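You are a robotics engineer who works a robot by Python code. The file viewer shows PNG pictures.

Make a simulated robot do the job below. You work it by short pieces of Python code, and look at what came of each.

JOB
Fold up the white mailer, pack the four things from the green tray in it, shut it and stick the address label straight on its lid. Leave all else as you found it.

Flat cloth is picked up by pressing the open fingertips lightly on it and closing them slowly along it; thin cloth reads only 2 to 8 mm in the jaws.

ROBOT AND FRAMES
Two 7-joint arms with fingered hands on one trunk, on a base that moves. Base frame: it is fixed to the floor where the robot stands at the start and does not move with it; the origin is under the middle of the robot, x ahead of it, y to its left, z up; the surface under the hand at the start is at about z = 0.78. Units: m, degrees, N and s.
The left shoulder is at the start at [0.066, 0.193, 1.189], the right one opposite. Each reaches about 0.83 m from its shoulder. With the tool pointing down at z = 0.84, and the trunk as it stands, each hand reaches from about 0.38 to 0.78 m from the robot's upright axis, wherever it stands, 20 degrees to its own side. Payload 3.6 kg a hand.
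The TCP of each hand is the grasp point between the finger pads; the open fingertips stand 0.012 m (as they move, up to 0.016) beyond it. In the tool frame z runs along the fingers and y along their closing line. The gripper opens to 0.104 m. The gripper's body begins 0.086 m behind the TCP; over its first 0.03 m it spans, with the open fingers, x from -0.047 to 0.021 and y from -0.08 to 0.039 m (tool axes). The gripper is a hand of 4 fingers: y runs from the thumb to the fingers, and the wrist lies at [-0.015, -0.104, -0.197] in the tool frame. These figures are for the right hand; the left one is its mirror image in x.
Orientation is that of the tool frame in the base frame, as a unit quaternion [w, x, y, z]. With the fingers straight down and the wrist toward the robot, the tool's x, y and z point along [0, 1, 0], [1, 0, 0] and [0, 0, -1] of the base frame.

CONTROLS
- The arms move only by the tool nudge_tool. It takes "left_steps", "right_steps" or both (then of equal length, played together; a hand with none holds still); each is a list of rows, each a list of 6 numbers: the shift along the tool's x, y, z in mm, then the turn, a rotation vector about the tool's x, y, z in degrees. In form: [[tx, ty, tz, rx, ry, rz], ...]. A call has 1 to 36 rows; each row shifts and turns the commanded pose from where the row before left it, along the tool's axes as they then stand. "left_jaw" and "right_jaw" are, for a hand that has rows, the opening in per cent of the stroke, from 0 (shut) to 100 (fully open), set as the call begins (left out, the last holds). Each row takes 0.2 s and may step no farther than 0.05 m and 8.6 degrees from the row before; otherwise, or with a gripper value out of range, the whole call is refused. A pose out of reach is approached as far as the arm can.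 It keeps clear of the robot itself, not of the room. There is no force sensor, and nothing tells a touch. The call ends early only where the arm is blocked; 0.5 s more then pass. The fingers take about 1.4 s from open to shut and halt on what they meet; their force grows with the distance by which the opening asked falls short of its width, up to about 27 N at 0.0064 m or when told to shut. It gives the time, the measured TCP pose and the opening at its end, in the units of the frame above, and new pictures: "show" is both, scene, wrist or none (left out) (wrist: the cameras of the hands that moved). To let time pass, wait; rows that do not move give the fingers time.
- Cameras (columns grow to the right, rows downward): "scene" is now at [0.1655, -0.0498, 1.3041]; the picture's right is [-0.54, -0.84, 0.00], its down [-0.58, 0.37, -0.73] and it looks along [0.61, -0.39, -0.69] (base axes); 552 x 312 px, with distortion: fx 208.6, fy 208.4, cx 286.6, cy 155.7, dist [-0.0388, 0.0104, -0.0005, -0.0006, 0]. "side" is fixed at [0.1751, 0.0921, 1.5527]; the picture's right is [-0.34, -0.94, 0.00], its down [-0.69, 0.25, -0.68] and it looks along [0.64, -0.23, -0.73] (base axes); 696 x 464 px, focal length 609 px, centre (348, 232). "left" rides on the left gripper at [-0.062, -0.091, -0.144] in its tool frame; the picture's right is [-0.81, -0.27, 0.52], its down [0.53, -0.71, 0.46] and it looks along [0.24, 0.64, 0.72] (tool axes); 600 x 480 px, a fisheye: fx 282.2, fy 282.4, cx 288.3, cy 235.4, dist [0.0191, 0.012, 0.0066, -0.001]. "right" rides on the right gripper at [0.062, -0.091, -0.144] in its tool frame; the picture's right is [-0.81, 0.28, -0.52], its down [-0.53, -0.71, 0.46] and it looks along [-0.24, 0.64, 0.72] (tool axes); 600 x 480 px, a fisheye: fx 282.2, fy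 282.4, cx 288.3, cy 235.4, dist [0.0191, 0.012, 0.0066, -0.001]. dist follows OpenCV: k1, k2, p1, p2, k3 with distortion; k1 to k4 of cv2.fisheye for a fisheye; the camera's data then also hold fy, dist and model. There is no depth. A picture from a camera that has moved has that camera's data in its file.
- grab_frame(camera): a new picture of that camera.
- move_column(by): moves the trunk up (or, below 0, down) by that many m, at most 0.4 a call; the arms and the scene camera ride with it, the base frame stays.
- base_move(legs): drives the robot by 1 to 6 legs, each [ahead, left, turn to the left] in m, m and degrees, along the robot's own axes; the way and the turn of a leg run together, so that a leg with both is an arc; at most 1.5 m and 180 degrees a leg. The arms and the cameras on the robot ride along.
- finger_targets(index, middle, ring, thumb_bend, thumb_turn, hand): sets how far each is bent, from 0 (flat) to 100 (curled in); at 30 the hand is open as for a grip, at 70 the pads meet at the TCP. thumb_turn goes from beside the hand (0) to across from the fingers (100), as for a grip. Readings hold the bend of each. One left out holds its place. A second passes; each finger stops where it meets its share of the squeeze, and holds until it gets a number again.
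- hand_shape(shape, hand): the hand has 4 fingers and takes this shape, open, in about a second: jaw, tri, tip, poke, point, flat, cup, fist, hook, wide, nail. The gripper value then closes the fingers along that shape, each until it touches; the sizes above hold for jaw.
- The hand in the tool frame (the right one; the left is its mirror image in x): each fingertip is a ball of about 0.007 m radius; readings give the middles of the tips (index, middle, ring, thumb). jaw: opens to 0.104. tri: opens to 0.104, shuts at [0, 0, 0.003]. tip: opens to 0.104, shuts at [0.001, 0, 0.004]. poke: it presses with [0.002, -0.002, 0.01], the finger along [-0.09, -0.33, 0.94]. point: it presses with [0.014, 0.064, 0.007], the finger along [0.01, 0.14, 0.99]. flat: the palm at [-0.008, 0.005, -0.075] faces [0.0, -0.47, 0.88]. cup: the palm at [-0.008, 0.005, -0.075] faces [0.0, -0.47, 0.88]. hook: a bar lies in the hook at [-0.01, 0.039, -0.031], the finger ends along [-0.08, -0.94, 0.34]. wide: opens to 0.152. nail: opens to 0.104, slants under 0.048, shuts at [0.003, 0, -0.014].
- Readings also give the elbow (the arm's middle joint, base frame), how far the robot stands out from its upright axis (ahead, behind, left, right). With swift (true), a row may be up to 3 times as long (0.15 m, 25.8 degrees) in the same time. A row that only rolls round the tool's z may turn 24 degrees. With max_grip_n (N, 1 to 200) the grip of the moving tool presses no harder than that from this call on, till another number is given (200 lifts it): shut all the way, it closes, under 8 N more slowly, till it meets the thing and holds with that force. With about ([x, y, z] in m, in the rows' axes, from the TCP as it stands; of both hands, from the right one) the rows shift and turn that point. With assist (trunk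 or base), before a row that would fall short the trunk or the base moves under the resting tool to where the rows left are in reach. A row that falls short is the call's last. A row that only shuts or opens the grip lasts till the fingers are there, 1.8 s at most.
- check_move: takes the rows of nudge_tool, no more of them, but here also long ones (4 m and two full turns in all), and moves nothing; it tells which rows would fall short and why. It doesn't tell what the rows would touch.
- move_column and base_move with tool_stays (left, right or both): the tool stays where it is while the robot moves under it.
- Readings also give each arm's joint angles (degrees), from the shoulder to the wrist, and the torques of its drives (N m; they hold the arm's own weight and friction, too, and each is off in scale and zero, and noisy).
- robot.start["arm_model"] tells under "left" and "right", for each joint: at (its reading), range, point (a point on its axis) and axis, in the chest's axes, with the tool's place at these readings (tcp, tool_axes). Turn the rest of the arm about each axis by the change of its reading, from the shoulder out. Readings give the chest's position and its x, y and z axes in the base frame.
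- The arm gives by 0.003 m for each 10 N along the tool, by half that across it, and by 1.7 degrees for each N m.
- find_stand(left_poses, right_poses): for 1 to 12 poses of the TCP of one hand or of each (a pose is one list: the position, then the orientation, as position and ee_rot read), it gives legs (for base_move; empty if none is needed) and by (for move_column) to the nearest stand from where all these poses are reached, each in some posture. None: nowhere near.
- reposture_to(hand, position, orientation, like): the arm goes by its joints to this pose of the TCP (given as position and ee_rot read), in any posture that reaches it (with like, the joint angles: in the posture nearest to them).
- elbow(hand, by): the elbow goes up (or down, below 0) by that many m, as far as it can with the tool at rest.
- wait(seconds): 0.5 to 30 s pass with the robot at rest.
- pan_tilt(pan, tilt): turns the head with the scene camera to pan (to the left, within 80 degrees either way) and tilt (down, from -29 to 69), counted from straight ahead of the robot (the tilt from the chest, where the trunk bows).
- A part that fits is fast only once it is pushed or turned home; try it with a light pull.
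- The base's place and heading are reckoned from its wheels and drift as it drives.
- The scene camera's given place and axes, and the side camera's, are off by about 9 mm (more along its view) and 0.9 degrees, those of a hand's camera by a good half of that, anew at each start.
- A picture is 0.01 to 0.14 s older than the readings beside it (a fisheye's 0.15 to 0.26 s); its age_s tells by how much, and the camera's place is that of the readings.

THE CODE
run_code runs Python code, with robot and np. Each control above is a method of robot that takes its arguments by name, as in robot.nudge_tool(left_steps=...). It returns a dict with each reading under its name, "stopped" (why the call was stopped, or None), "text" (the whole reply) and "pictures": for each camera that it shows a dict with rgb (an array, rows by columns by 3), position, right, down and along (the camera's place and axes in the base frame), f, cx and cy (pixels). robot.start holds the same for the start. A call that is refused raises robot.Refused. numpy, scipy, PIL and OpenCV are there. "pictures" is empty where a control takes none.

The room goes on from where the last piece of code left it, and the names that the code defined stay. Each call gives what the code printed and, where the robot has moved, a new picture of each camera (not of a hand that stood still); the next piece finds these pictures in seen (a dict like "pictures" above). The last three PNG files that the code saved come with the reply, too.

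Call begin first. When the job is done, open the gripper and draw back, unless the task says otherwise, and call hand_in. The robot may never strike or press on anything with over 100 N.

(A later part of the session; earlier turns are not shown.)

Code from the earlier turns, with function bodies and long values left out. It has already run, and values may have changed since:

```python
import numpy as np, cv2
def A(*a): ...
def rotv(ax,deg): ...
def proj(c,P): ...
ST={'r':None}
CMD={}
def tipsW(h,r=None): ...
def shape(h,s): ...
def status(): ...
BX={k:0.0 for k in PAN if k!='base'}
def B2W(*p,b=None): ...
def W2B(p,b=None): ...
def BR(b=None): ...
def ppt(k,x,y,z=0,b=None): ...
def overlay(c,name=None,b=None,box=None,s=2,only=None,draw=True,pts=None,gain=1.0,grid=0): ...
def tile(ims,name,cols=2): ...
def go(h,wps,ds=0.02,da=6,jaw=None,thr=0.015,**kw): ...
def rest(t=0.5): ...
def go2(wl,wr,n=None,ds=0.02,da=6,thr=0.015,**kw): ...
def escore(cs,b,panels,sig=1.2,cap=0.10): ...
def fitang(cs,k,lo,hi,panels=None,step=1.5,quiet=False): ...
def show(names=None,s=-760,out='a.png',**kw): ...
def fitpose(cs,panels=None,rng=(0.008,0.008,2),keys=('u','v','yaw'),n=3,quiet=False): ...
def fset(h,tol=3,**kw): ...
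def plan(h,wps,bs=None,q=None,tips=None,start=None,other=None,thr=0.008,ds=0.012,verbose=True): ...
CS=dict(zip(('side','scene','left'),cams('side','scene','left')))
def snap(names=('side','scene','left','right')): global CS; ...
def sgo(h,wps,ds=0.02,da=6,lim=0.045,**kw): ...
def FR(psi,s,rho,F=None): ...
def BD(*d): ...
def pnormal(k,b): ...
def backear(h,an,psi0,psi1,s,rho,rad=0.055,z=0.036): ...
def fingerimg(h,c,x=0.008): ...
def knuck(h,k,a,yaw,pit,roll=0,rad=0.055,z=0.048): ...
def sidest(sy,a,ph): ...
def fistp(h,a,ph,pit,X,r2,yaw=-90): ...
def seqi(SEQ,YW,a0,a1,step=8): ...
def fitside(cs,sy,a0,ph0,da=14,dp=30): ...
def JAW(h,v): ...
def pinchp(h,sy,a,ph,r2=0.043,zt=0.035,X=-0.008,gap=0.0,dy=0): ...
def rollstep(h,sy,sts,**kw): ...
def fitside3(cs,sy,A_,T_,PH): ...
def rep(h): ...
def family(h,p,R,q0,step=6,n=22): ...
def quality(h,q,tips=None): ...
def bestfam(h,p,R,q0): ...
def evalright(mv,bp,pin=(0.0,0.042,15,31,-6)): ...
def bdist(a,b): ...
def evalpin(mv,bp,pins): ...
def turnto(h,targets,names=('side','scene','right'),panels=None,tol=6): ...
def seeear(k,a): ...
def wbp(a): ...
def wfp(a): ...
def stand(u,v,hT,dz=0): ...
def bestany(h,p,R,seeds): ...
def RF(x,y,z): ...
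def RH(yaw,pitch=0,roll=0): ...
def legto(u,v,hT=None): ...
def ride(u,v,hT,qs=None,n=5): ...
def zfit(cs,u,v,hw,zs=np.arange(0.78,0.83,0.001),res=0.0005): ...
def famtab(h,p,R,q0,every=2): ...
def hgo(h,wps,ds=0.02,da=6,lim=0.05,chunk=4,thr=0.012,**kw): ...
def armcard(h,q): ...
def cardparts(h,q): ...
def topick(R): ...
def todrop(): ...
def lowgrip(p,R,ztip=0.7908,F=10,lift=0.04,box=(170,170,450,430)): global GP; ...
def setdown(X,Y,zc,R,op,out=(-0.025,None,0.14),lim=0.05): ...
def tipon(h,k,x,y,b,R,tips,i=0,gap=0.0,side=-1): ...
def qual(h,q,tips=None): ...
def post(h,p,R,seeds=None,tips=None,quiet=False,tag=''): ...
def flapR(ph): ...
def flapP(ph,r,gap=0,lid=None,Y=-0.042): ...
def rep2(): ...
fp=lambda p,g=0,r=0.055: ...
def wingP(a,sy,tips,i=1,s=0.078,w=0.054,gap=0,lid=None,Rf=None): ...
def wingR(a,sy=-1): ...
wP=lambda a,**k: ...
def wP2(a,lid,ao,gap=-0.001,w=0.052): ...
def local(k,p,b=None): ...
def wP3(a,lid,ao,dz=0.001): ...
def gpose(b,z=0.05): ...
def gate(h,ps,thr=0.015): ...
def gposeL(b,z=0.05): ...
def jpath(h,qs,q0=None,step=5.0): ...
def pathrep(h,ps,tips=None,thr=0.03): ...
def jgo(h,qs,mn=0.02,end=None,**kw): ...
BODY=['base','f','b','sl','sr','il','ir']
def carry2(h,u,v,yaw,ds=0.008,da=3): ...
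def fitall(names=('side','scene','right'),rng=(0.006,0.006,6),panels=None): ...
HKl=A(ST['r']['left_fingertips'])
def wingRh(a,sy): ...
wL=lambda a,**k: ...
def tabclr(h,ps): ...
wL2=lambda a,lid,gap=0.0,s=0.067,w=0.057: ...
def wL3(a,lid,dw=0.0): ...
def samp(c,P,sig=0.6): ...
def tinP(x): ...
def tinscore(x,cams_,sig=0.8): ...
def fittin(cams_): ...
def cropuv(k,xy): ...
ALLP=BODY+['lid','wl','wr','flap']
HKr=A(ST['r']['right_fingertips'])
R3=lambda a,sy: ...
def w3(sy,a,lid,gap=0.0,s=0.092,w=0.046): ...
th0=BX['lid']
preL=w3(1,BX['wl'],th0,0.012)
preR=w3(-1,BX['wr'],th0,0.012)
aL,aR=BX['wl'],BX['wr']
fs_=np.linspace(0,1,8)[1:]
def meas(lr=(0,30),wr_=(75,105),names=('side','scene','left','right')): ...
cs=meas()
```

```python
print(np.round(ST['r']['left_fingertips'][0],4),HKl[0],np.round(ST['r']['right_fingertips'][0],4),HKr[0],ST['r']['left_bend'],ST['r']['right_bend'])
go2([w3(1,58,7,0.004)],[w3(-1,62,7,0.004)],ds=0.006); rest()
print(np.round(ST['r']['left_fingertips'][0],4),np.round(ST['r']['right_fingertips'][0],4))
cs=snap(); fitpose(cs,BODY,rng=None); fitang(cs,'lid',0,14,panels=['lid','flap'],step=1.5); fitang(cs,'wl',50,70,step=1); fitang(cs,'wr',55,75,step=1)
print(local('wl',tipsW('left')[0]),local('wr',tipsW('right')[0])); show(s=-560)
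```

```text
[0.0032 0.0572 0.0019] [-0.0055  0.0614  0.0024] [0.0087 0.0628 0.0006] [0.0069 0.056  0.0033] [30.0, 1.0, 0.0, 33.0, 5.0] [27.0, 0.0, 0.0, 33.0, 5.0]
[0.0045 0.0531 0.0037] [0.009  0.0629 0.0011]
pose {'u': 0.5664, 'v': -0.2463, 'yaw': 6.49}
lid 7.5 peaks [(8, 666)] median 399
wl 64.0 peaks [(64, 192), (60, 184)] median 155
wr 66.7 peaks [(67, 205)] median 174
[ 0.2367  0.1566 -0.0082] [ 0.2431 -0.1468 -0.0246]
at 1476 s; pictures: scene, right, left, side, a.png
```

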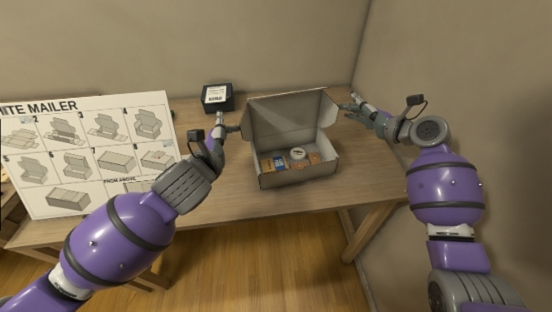

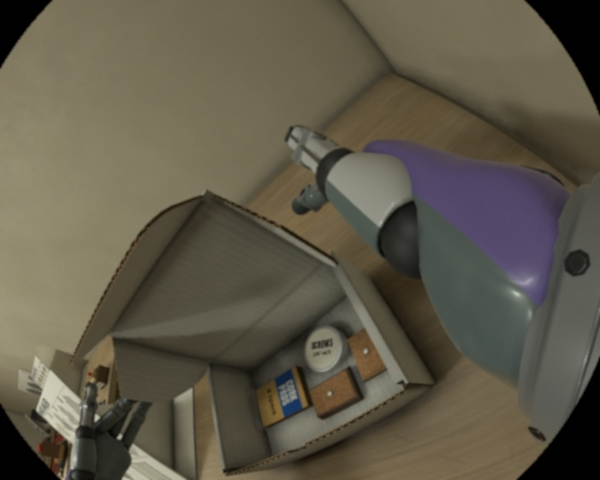

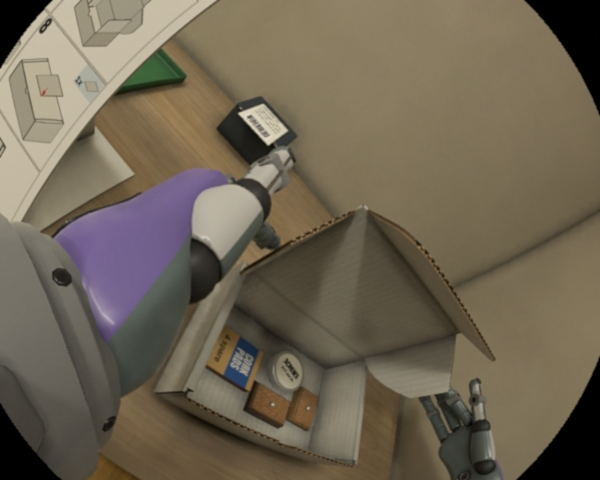

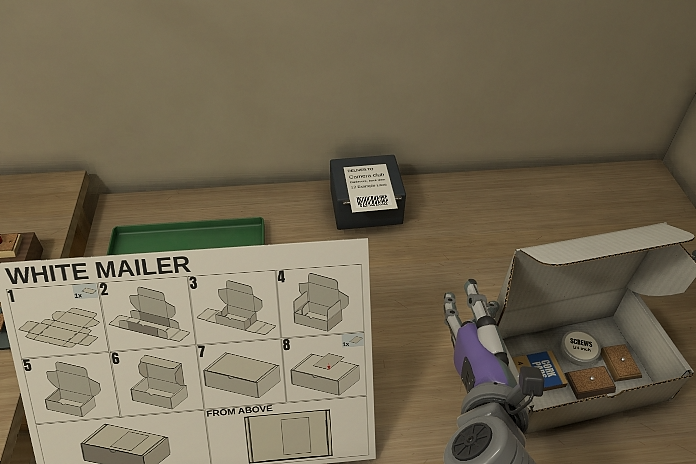

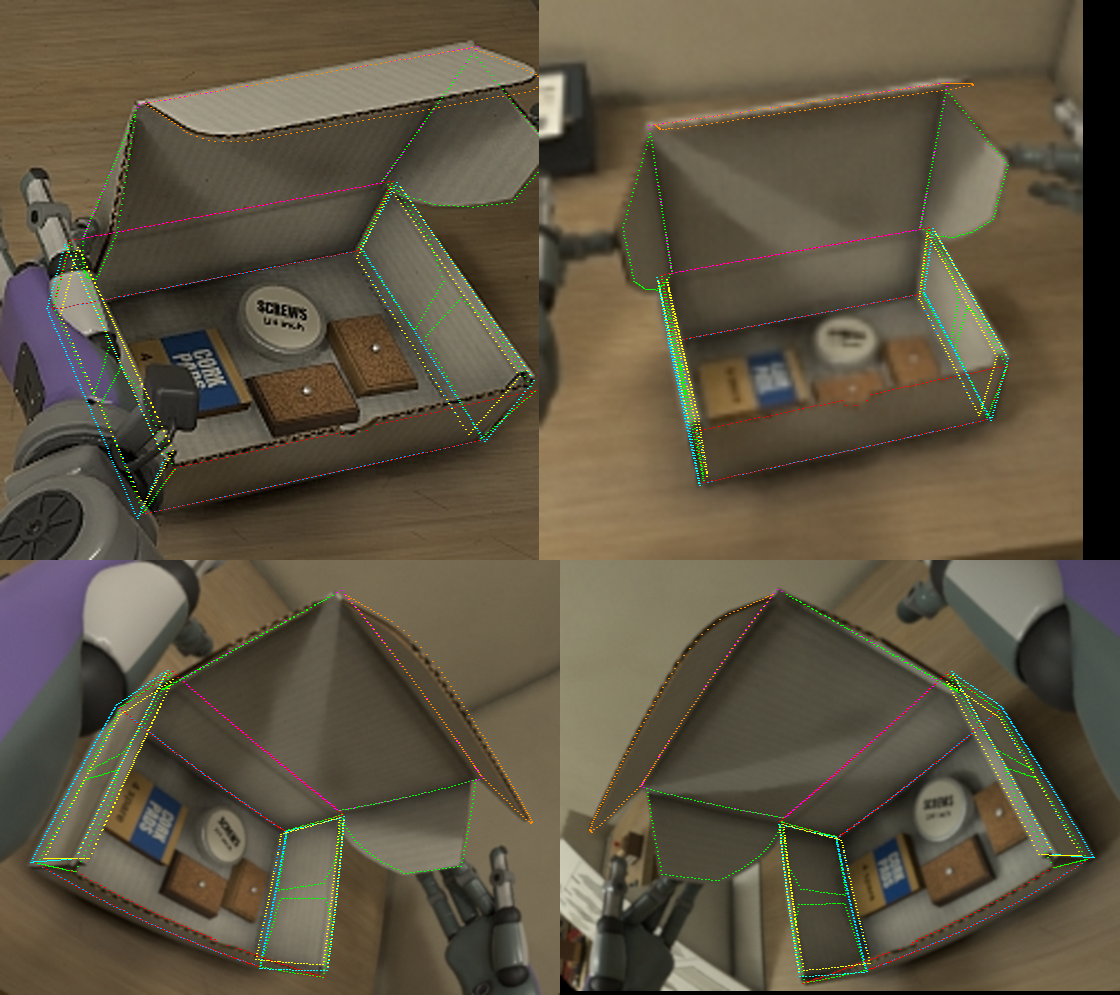

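```python
HKl=A(ST['r']['left_fingertips']); HKr=A(ST['r']['right_fingertips'])
kw=dict(s=0.091,w=0.049)
go2([w3(1,62,7.5,0.006,**kw)],[w3(-1,66,7.5,0.006,**kw)],ds=0.006)
go2([w3(1,62,7.5,-0.002,**kw)],[w3(-1,66,7.5,-0.002,**kw)],ds=0.004)
fs_=np.linspace(0,1,8)[1:]
go2([w3(1,62+(90-62)*f,7.5+2*f,-0.0035,**kw) for f in fs_],[w3(-1,66+(90-66)*f,7.5+2*f,-0.0035,**kw) for f in fs_],n=1); rest(); rep2()
cs=meas(); print(np.round(ST['r']['left_fingertips'][0],4),np.round(ST['r']['right_fingertips'][0],4))
```

```text
left F(B) [-2.2  3.2  0.8] err [-3.1  0.1  0. ] tip0 [0.016  0.1148 0.1582]
right F(B) [ 1.4 -0.9  0.4] err [-1.7 -0.7 -1. ] tip0 [ 0.017  -0.115   0.1623]
pose {'u': 0.5649, 'v': -0.2516, 'yaw': 6.7}
lid 7.5 peaks [(9, 582), (20, 347)] median 293
wl 80.7 peaks [(80, 159), (93, 105), (101, 100)] median 104
wr 95.0 peaks [(95, 170), (104, 107), (79, 92)] median 110
[ 0.2382  0.1563 -0.0066] [ 0.2423 -0.1534 -0.0092]
[0.0048 0.0577 0.0021] [ 0.0139  0.0657 -0.0013]
at 1481 s; pictures: scene, right, left, side, a.png
```

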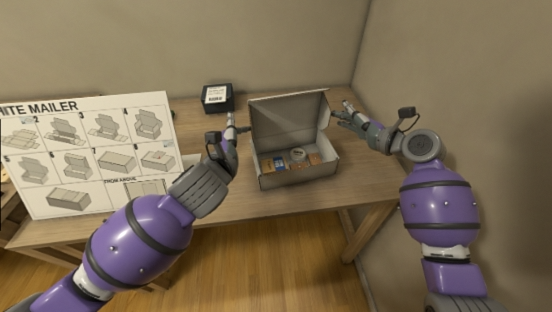

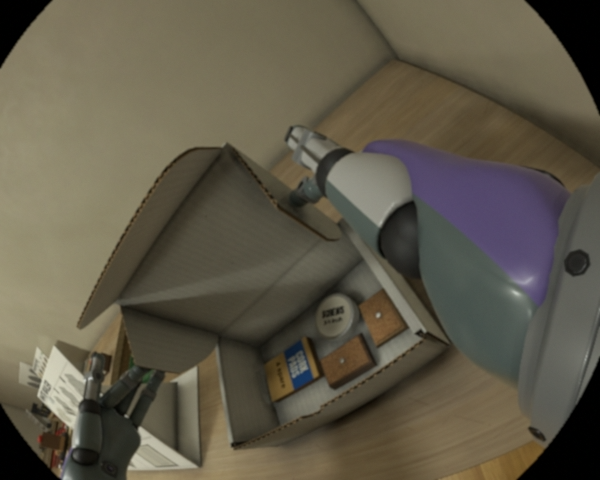

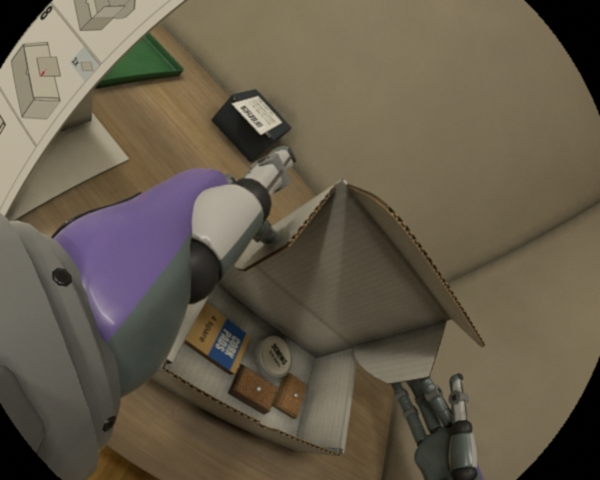

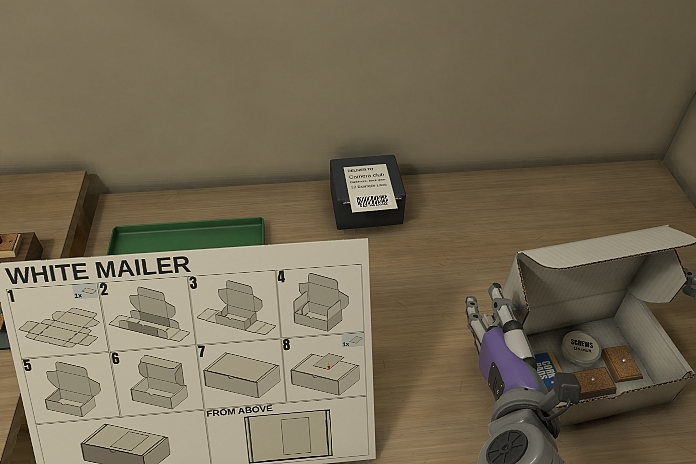

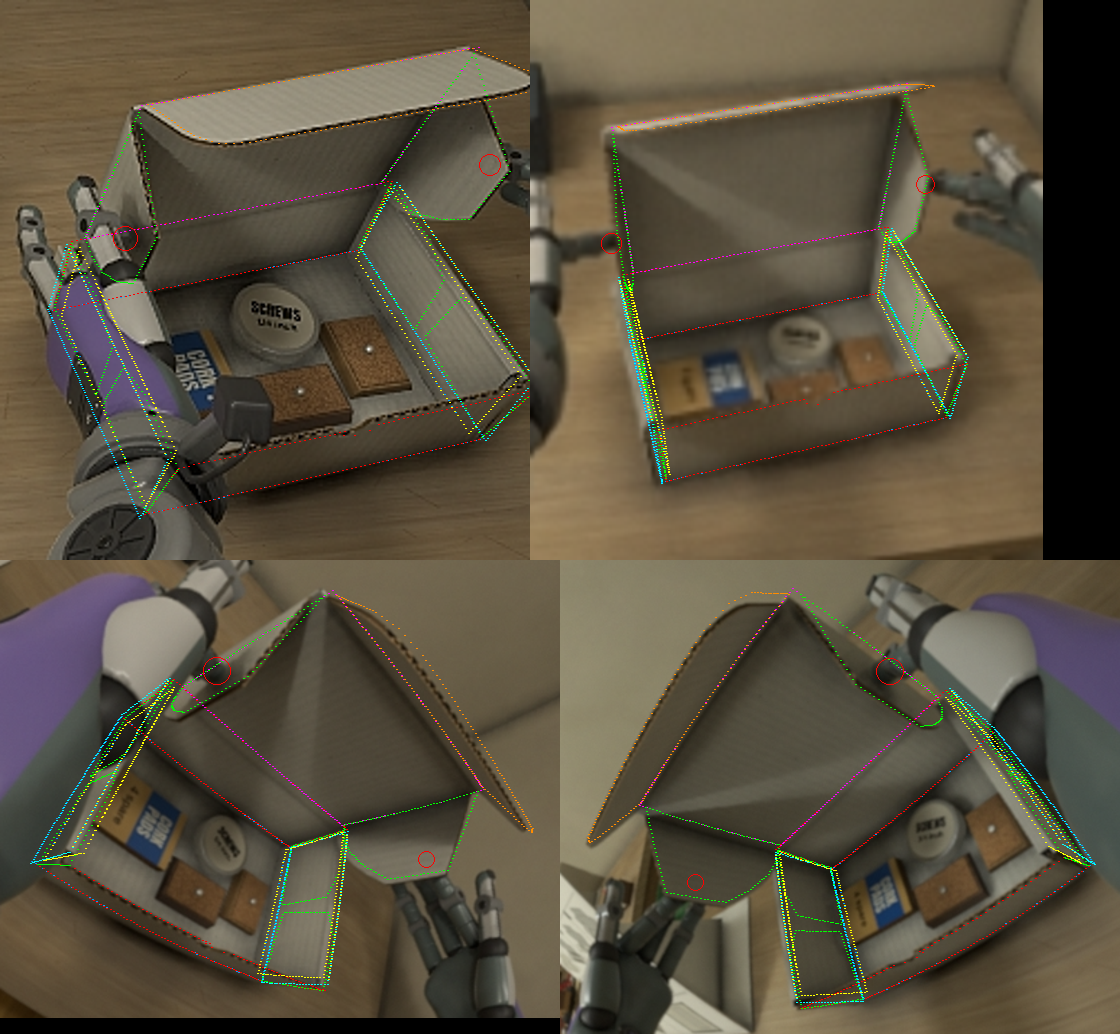

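```python
def hingeW(b=None):
    b=b or BX; return ppt('lid',0.15,0,0,b),BD(0,-1,0)
def lidmove(dth,dyl=0,dyr=0,n=None,dr=0.0):
    hp,ax=hingeW(); n=n or max(2,int(abs(dth)/2)); L=[];Rr=[]
    for h,out,dy in (('left',L,-dyl),('right',Rr,dyr)):
        t=tipsW(h)[0]; rad=t-hp; rad=rad-ax*(rad@ax)
        for f in np.linspace(0,1,n+1)[1:]:
            d=rotv(ax,dth*f)@(rad*(1-dr*f/np.linalg.norm(rad)))-rad+BD(0,dy*f,0); out.append((CMD[h][0]+d,CMD[h][1]))
    go2(L,Rr,n=1); BX['lid']+=dth; rest()
print(rotv(BD(0,-1,0),10)@A(0,0,1)@BR())
lidmove(3,0.008,0.0,n=4,dr=0.001); rep2(); cs=meas(lr=(4,22))
```

```text
[-0.1736  0.      0.9848]
left F(B) [-2.8  4.3  2. ] err [-2.2 -1.5  1.4] tip0 [0.0169 0.1131 0.1563]
right F(B) [ 0.8 -1.1  1.3] err [ 0.8  0.6 -0.6] tip0 [ 0.0173 -0.1086  0.159 ]
pose {'u': 0.5671, 'v': -0.2473, 'yaw': 5.11}
lid 9.5 peaks [(10, 630), (22, 323)] median 398
wl 76.7 peaks [(77, 175), (87, 163), (83, 160)] median 157
wr 91.3 peaks [(92, 178), (79, 133), (105, 111)] median 132
[0.239  0.1585 0.0081] [ 0.2408 -0.1519 -0.0083]
at 1482 s; pictures: scene, right, left, side, a.png
```

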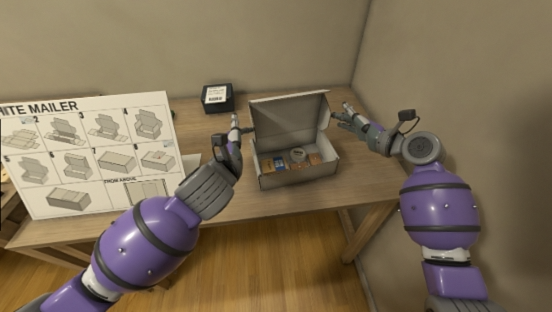

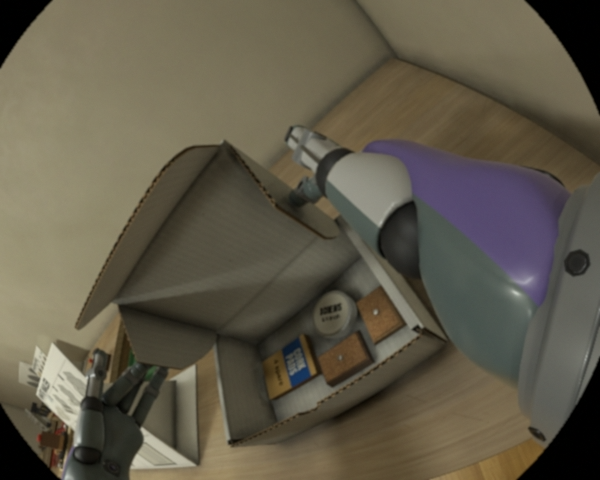

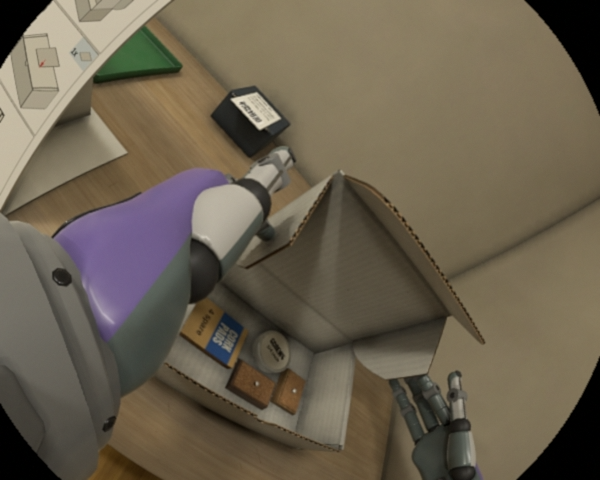

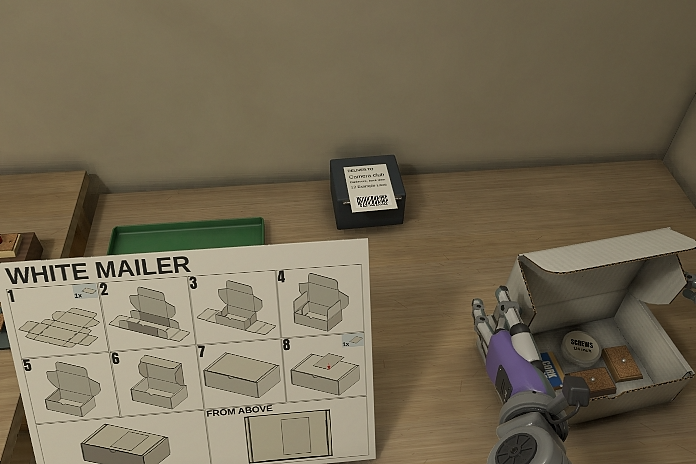

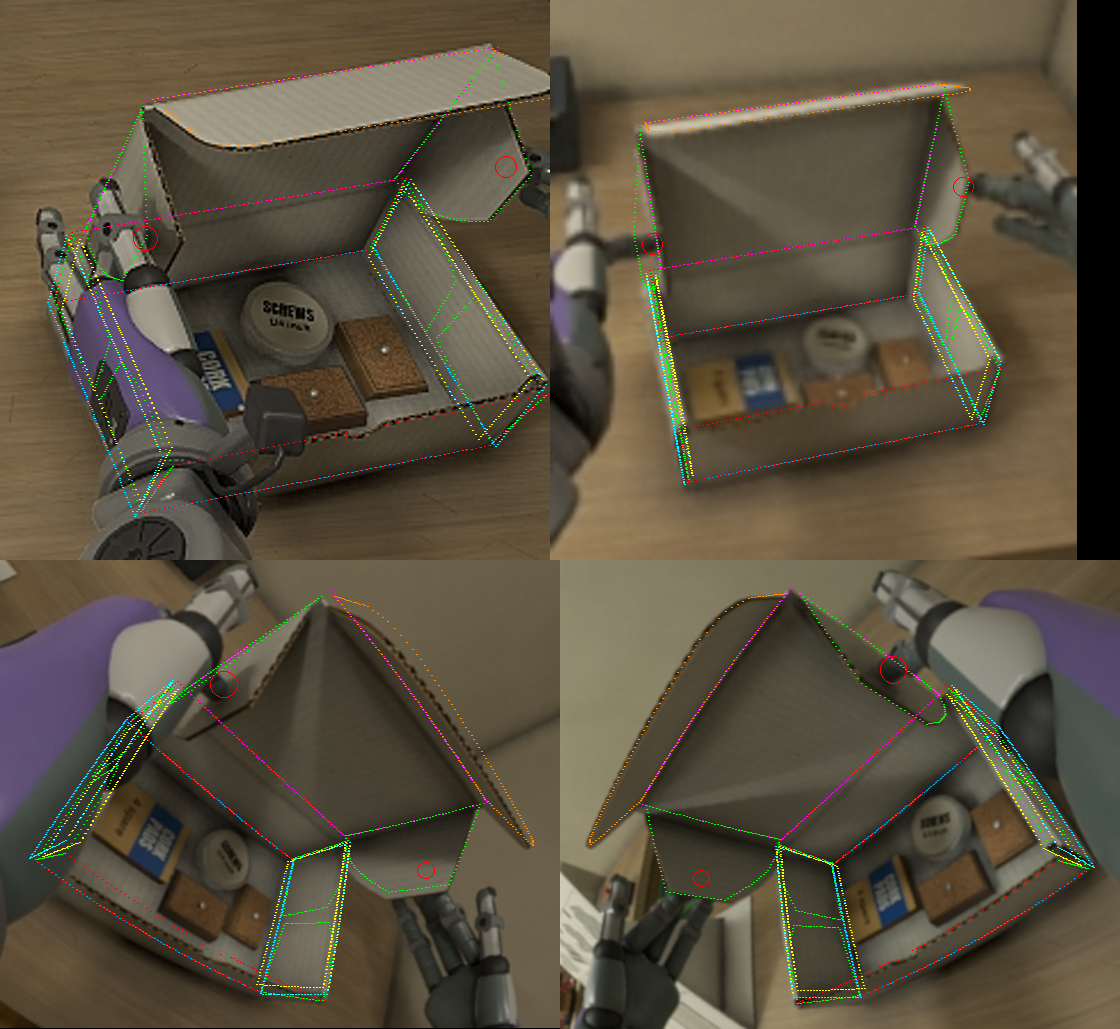

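```python
BX.update(u=0.565,v=-0.2516,yaw=6.7,lid=10.5,wl=90,wr=95)
fitpose(cs,ALLP,rng=None,keys=('u','v','yaw','lid','wl','wr','flap')); s1=escore(cs,BX,ALLP); Ba=dict(BX)
fitpose(cs,ALLP,rng=None,keys=('pitch','roll','dz','u','v','yaw','lid','wl','wr','flap')); print(s1,escore(cs,BX,ALLP))
print(local('wl',tipsW('left')[0]),local('wr',tipsW('right')[0])); show(s=-620,pts=np.vstack([tipsW('left')[:1],tipsW('right')[:1]]))
```

```text
pose {'u': 0.5666, 'v': -0.2471, 'yaw': 6.64, 'lid': 10.5, 'wl': 90.08, 'wr': 91.96, 'flap': 51.98}
pose {'pitch': -0.69, 'roll': -0.24, 'dz': -0.0007, 'u': 0.5682, 'v': -0.2471, 'yaw': 6.16, 'lid': 9.94, 'wl': 91.36, 'wr': 91.32, 'flap': 52.54}
2394.089817186311 2377.562356118496
[ 0.24    0.1553 -0.0047] [ 0.2414 -0.1524 -0.0093]
at 1482 s; pictures: a.png
```

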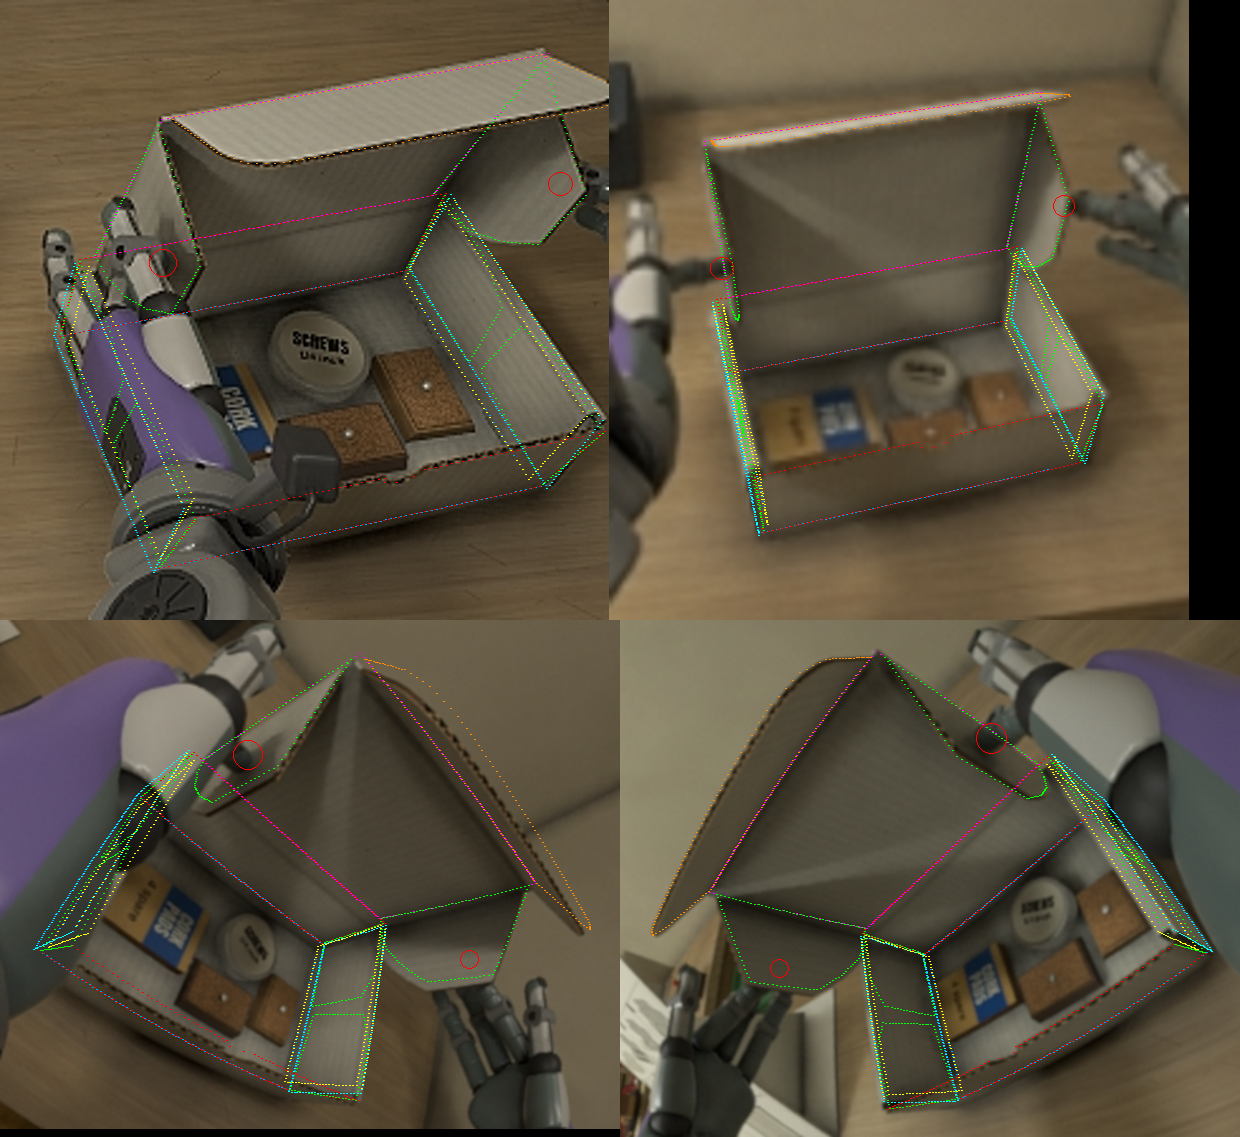

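```python
BX.update(Ba)
def meas2(keys=('lid','u','v','yaw','wl','wr'),names=('side','scene','left','right'),s=-600):
    cs=snap(names); use=[CS[k] for k in names if k!='left']
    fitang(use,'lid',BX['lid']-9,BX['lid']+6,panels=['lid','flap','wl','wr'],step=1.5)
    fitpose(use,ALLP,rng=None,keys=keys)
    print(local('wl',tipsW('left')[0]),local('wr',tipsW('right')[0])); show(s=s,pts=np.vstack([tipsW('left')[:1],tipsW('right')[:1]])); return cs
lidmove(2,0.002,0.002,n=2,dr=0.0005); lidmove(10,dr=0.002); rep2(); cs=meas2()
```

```text
left F(B) [1.4 1.2 0.3] err [-0.7 -0.5  1.5] tip0 [0.0018 0.1187 0.1448]
right F(B) [2.2 0.3 0.7] err [ 1.  -0.   0.2] tip0 [ 0.0011 -0.1096  0.1435]
lid 12.5 peaks [(14, 767), (26, 393)] median 393
pose {'lid': 12.5, 'u': 0.5658, 'v': -0.2464, 'yaw': 7.54, 'wl': 82.88, 'wr': 91.32}
[ 0.2317  0.1643 -0.0056] [ 0.2312 -0.1674 -0.0069]
at 1486 s; pictures: scene, right, left, side, a.png
```

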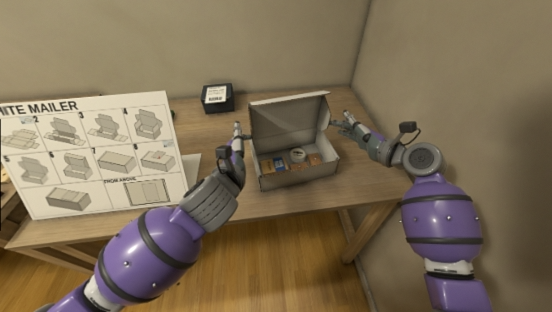

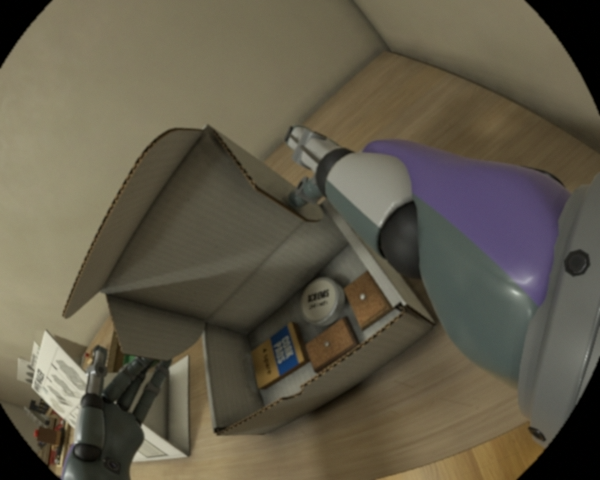

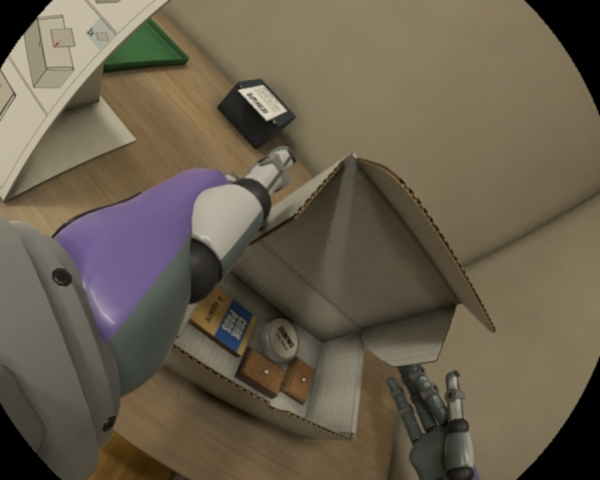

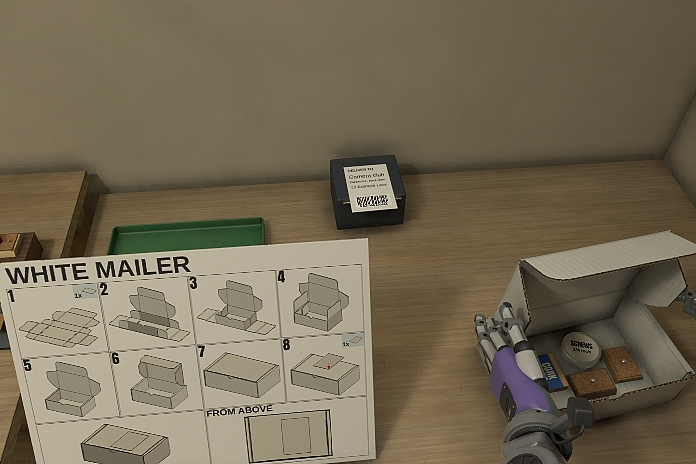

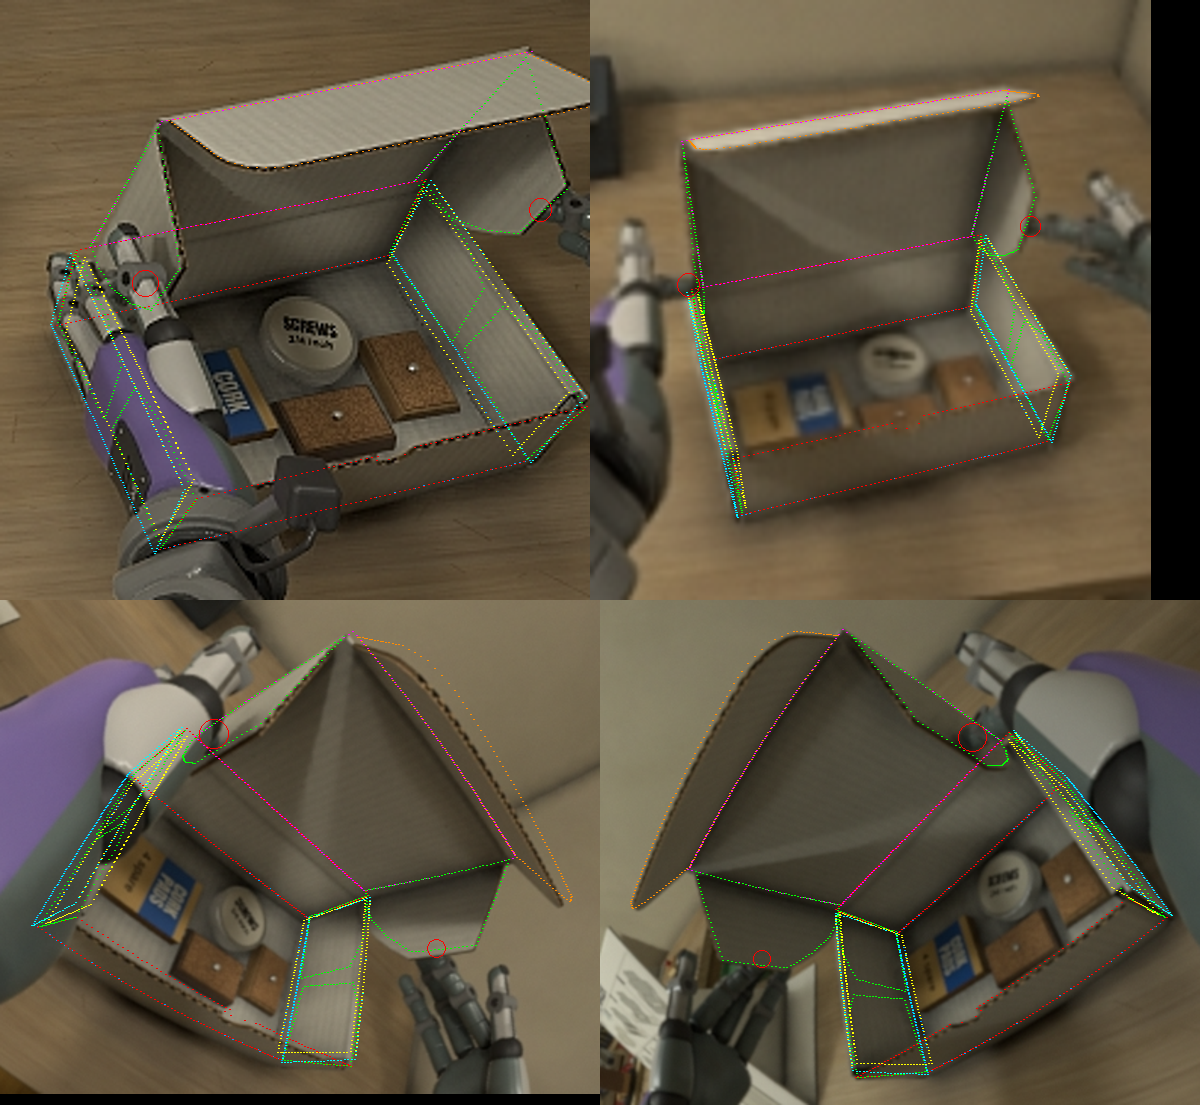

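```python
def zoom(c,P,rad=0.03,px=380,gain=1.6,b=None,draw=False):
    uv=proj(c,P)[0]; r=rad/np.linalg.norm(P-c['position'])*c['f']
    return overlay(c,None,box=tuple(int(round(x)) for x in (uv[0]-r,uv[1]-r,uv[0]+r,uv[1]+r)),s=px/(2*r),draw=draw,gain=gain,b=b)
PLz,PRz=B2W(0.06,0.105,0.08),B2W(0.06,-0.105,0.08)
tile([zoom(CS['right'],PLz,0.035),zoom(CS['scene'],PLz,0.035),zoom(CS['left'],PRz,0.035),zoom(CS['side'],PRz,0.035),zoom(CS['right'],PRz,0.035),zoom(CS['scene'],PRz,0.035),zoom(CS['right'],tipsW('right')[0],0.03),zoom(CS['left'],tipsW('left')[0],0.03)],'a.png',4)
print(np.round(ST['r']['left_fingertips'][0],4),np.round(ST['r']['right_fingertips'][0],4),ST['r']['left_bend'],ST['r']['right_bend']); print(W2B(tipsW('left')).round(3),W2B(tipsW('right')).round(3))
```

```text
[ 0.0014  0.0633 -0.0111] [0.0141 0.0648 0.0002] [31.0, 0.0, 0.0, 33.0, 5.0] [26.0, 0.0, 0.0, 33.0, 5.0]
[[ 0.004  0.118  0.145]
 [ 0.035  0.147  0.127]
 [ 0.018  0.146  0.111]
 [-0.003  0.141  0.195]] [[ 0.    -0.11   0.143]
 [ 0.018 -0.151  0.115]
 [ 0.002 -0.152  0.097]
 [-0.019 -0.144  0.183]]
at 1486 s; pictures: a.png
```

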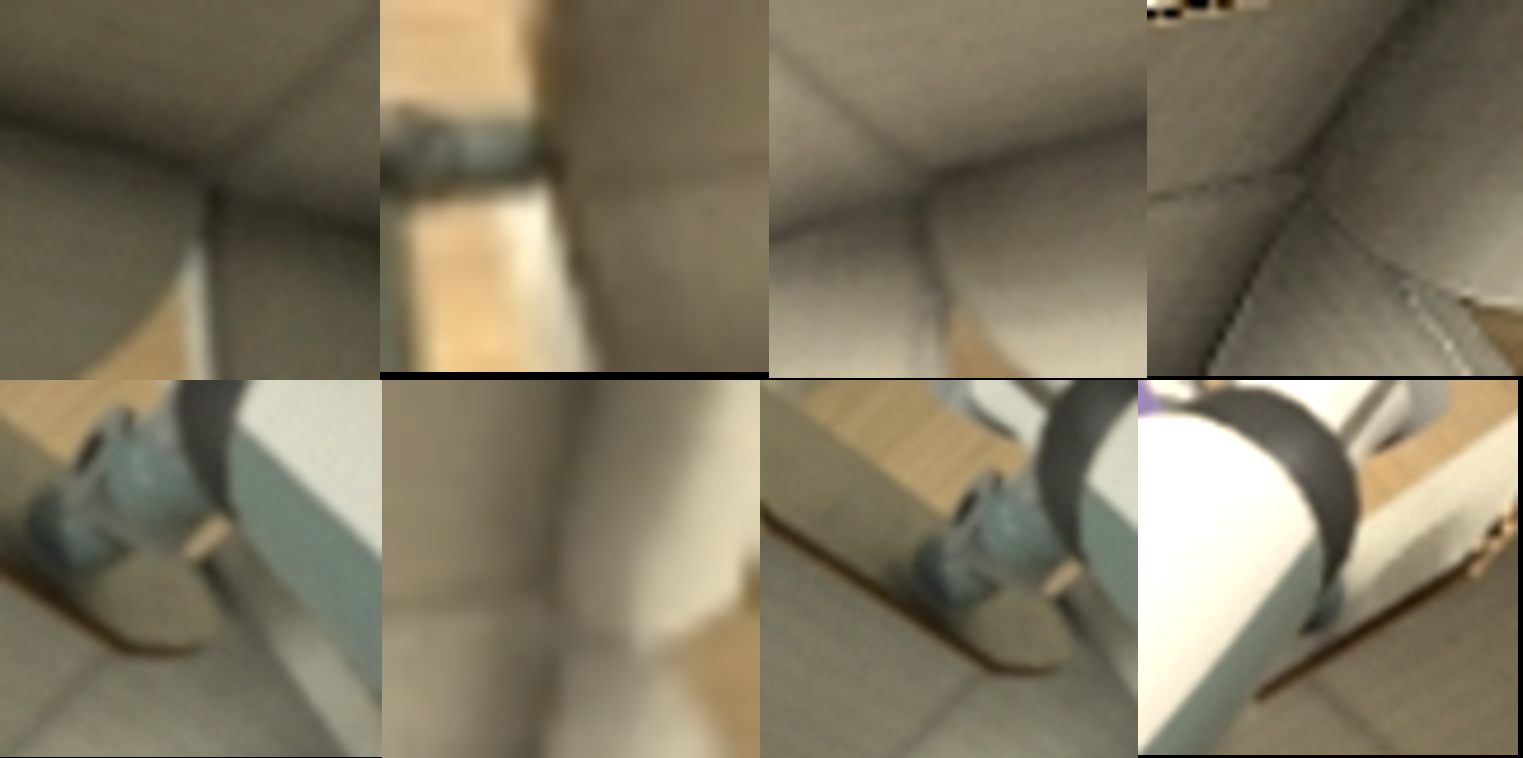

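```python
lidmove(-6,-0.004,-0.004,n=3)
go2([(CMD['left'][0]+BD(0.012,0.04,0.006),None)],[(CMD['right'][0]+BD(0.012,-0.04,0.006),None)],ds=0.008); rest()
for h in ('left','right'):
    shape(h,'flat'); fset(h,index=20)
HKl=A(ST['r']['left_fingertips']); HKr=A(ST['r']['right_fingertips']); print(HKl.round(4).tolist(),HKr.round(4).tolist())
BX.update(lid=8,wl=62,wr=66)
cs=snap(); use=[CS[k] for k in ('side','scene','right','left')]
fitang(use,'lid',3,14,panels=['lid','flap'],step=1); fitang(use,'wl',54,72,step=1); fitang(use,'wr',58,76,step=1); fitpose(use,ALLP,rng=None,keys=('u','v','yaw','lid','wl','wr','flap')); show(s=-500); status()
```

```text
left [19.0, 0.0, 2.0, 32.0, 1.0] [[-8, 74, -4], [11, 106, -20], [32, 93, -20], [-41, 56, -47]]
right [17.0, 0.0, 0.0, 32.0, 0.0] [[8, 77, -6], [-11, 107, -20], [-33, 98, -23], [41, 56, -47]]
[[-0.008, 0.0729, -0.0037], [0.0109, 0.1057, -0.0202], [0.0317, 0.0932, -0.0196], [-0.0408, 0.0563, -0.0474]] [[0.0077, 0.0767, -0.0056], [-0.0112, 0.1068, -0.0199], [-0.0331, 0.0979, -0.023], [0.0406, 0.0555, -0.047]]
lid 8.0 peaks [(8, 699), (14, 333)] median 347
wl 65.0 peaks [(66, 153)] median 129
wr 71.3 peaks [(71, 204)] median 184
pose {'u': 0.5606, 'v': -0.2464, 'yaw': 8.44, 'lid': 5.68, 'wl': 65.56, 'wr': 71.9733, 'flap': 55.42}
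left T [ 0.5245 -0.1285  0.9534] q [ 41  37 -38 121  -6 -51 140] el [0.164 0.203 0.957] err [-0.4 -1.5  0.7] [ 0.2 -0.1 -0.3] w 0.0415 
right T [ 0.5427 -0.3761  0.9414] q [ 45  17   6  89  66 -61  41] el [ 0.111 -0.447  0.927] err [ 0.8 -1.  -0.4] [-0.3  0.2 -0.1] w 0.0407 wallR:0.045(fore)
at 1494 s; pictures: scene, right, left, side, a.png
```

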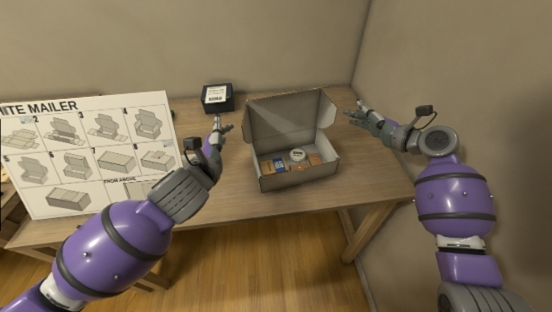

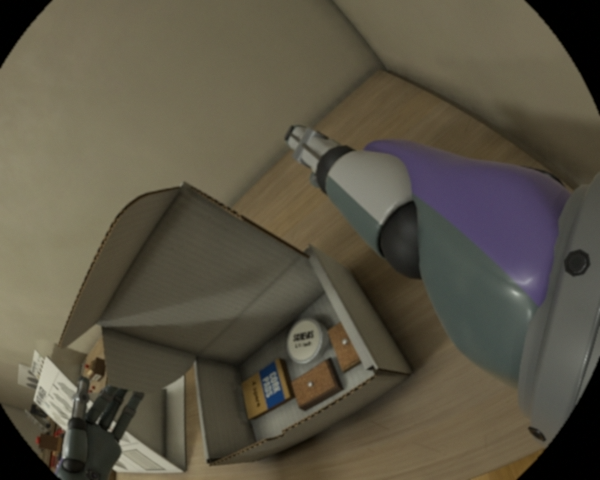

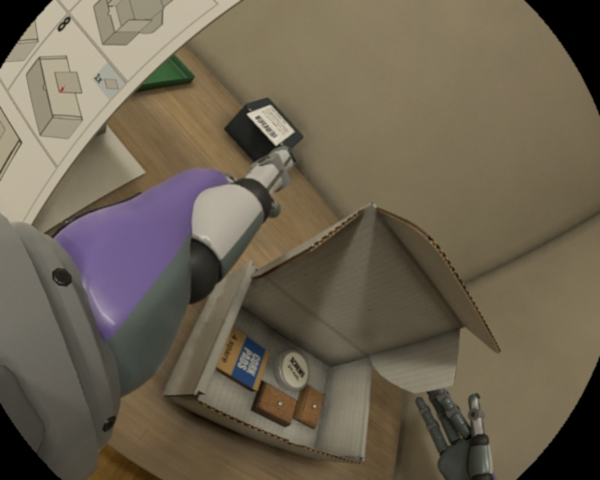

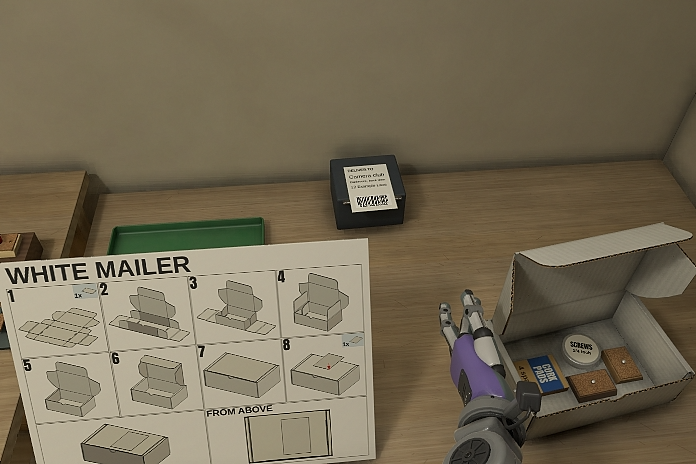

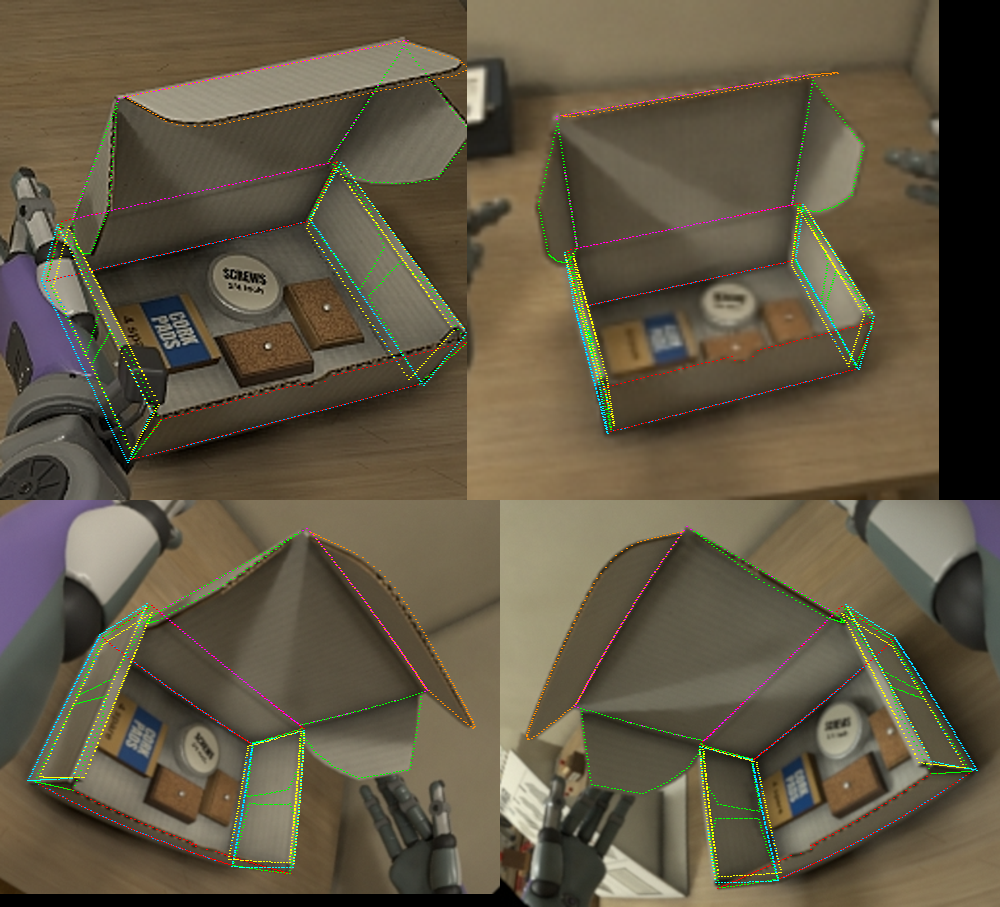

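```python
import inspect
import re
def src(name):
    out=None
    for i in ['']+list(range(2,24)):
        t=open(f'lib{i}.py').read()
        m=list(re.finditer(r'^def '+name+r'\(.*?(?=^\S|\Z)',t,flags=re.S|re.M))
        for mm in m:
            # include body
            st=mm.start(); lines=t[st:].split('\n'); b=[lines[0]]
            for l in lines[1:]:
                if l.startswith(' ') or l=='' : b.append(l)
                else: break
            out=(i,'\n'.join(b).rstrip())
    return out
for n in ['tipon','FR','go2','go','local','frames','ppt']:
    s=src(n); print('#',n,s[0] if s else None); print(s[1] if s else '')
```

```text
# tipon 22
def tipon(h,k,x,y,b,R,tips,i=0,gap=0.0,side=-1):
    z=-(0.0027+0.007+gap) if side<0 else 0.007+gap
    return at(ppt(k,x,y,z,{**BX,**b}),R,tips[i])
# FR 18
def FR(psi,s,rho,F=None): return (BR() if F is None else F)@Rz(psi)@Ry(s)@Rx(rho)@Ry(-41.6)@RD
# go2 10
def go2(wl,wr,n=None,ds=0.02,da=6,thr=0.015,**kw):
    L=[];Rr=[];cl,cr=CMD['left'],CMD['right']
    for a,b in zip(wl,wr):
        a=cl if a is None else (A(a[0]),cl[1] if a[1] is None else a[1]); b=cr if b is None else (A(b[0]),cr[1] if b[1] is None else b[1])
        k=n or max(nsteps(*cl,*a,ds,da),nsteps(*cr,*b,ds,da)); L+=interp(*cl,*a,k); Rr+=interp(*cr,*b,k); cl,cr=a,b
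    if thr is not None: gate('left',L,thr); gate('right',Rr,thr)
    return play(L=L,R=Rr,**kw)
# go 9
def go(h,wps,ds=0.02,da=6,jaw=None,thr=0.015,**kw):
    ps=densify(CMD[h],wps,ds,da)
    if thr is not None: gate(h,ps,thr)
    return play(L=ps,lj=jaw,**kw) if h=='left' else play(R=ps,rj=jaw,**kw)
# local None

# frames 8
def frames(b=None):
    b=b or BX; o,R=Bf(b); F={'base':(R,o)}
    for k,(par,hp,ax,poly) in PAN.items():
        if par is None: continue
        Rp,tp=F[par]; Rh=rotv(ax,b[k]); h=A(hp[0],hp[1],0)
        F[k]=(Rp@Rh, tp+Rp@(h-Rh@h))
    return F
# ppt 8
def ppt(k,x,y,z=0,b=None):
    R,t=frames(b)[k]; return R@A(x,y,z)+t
at 1494 s; pictures: none, as the robot has not moved
```

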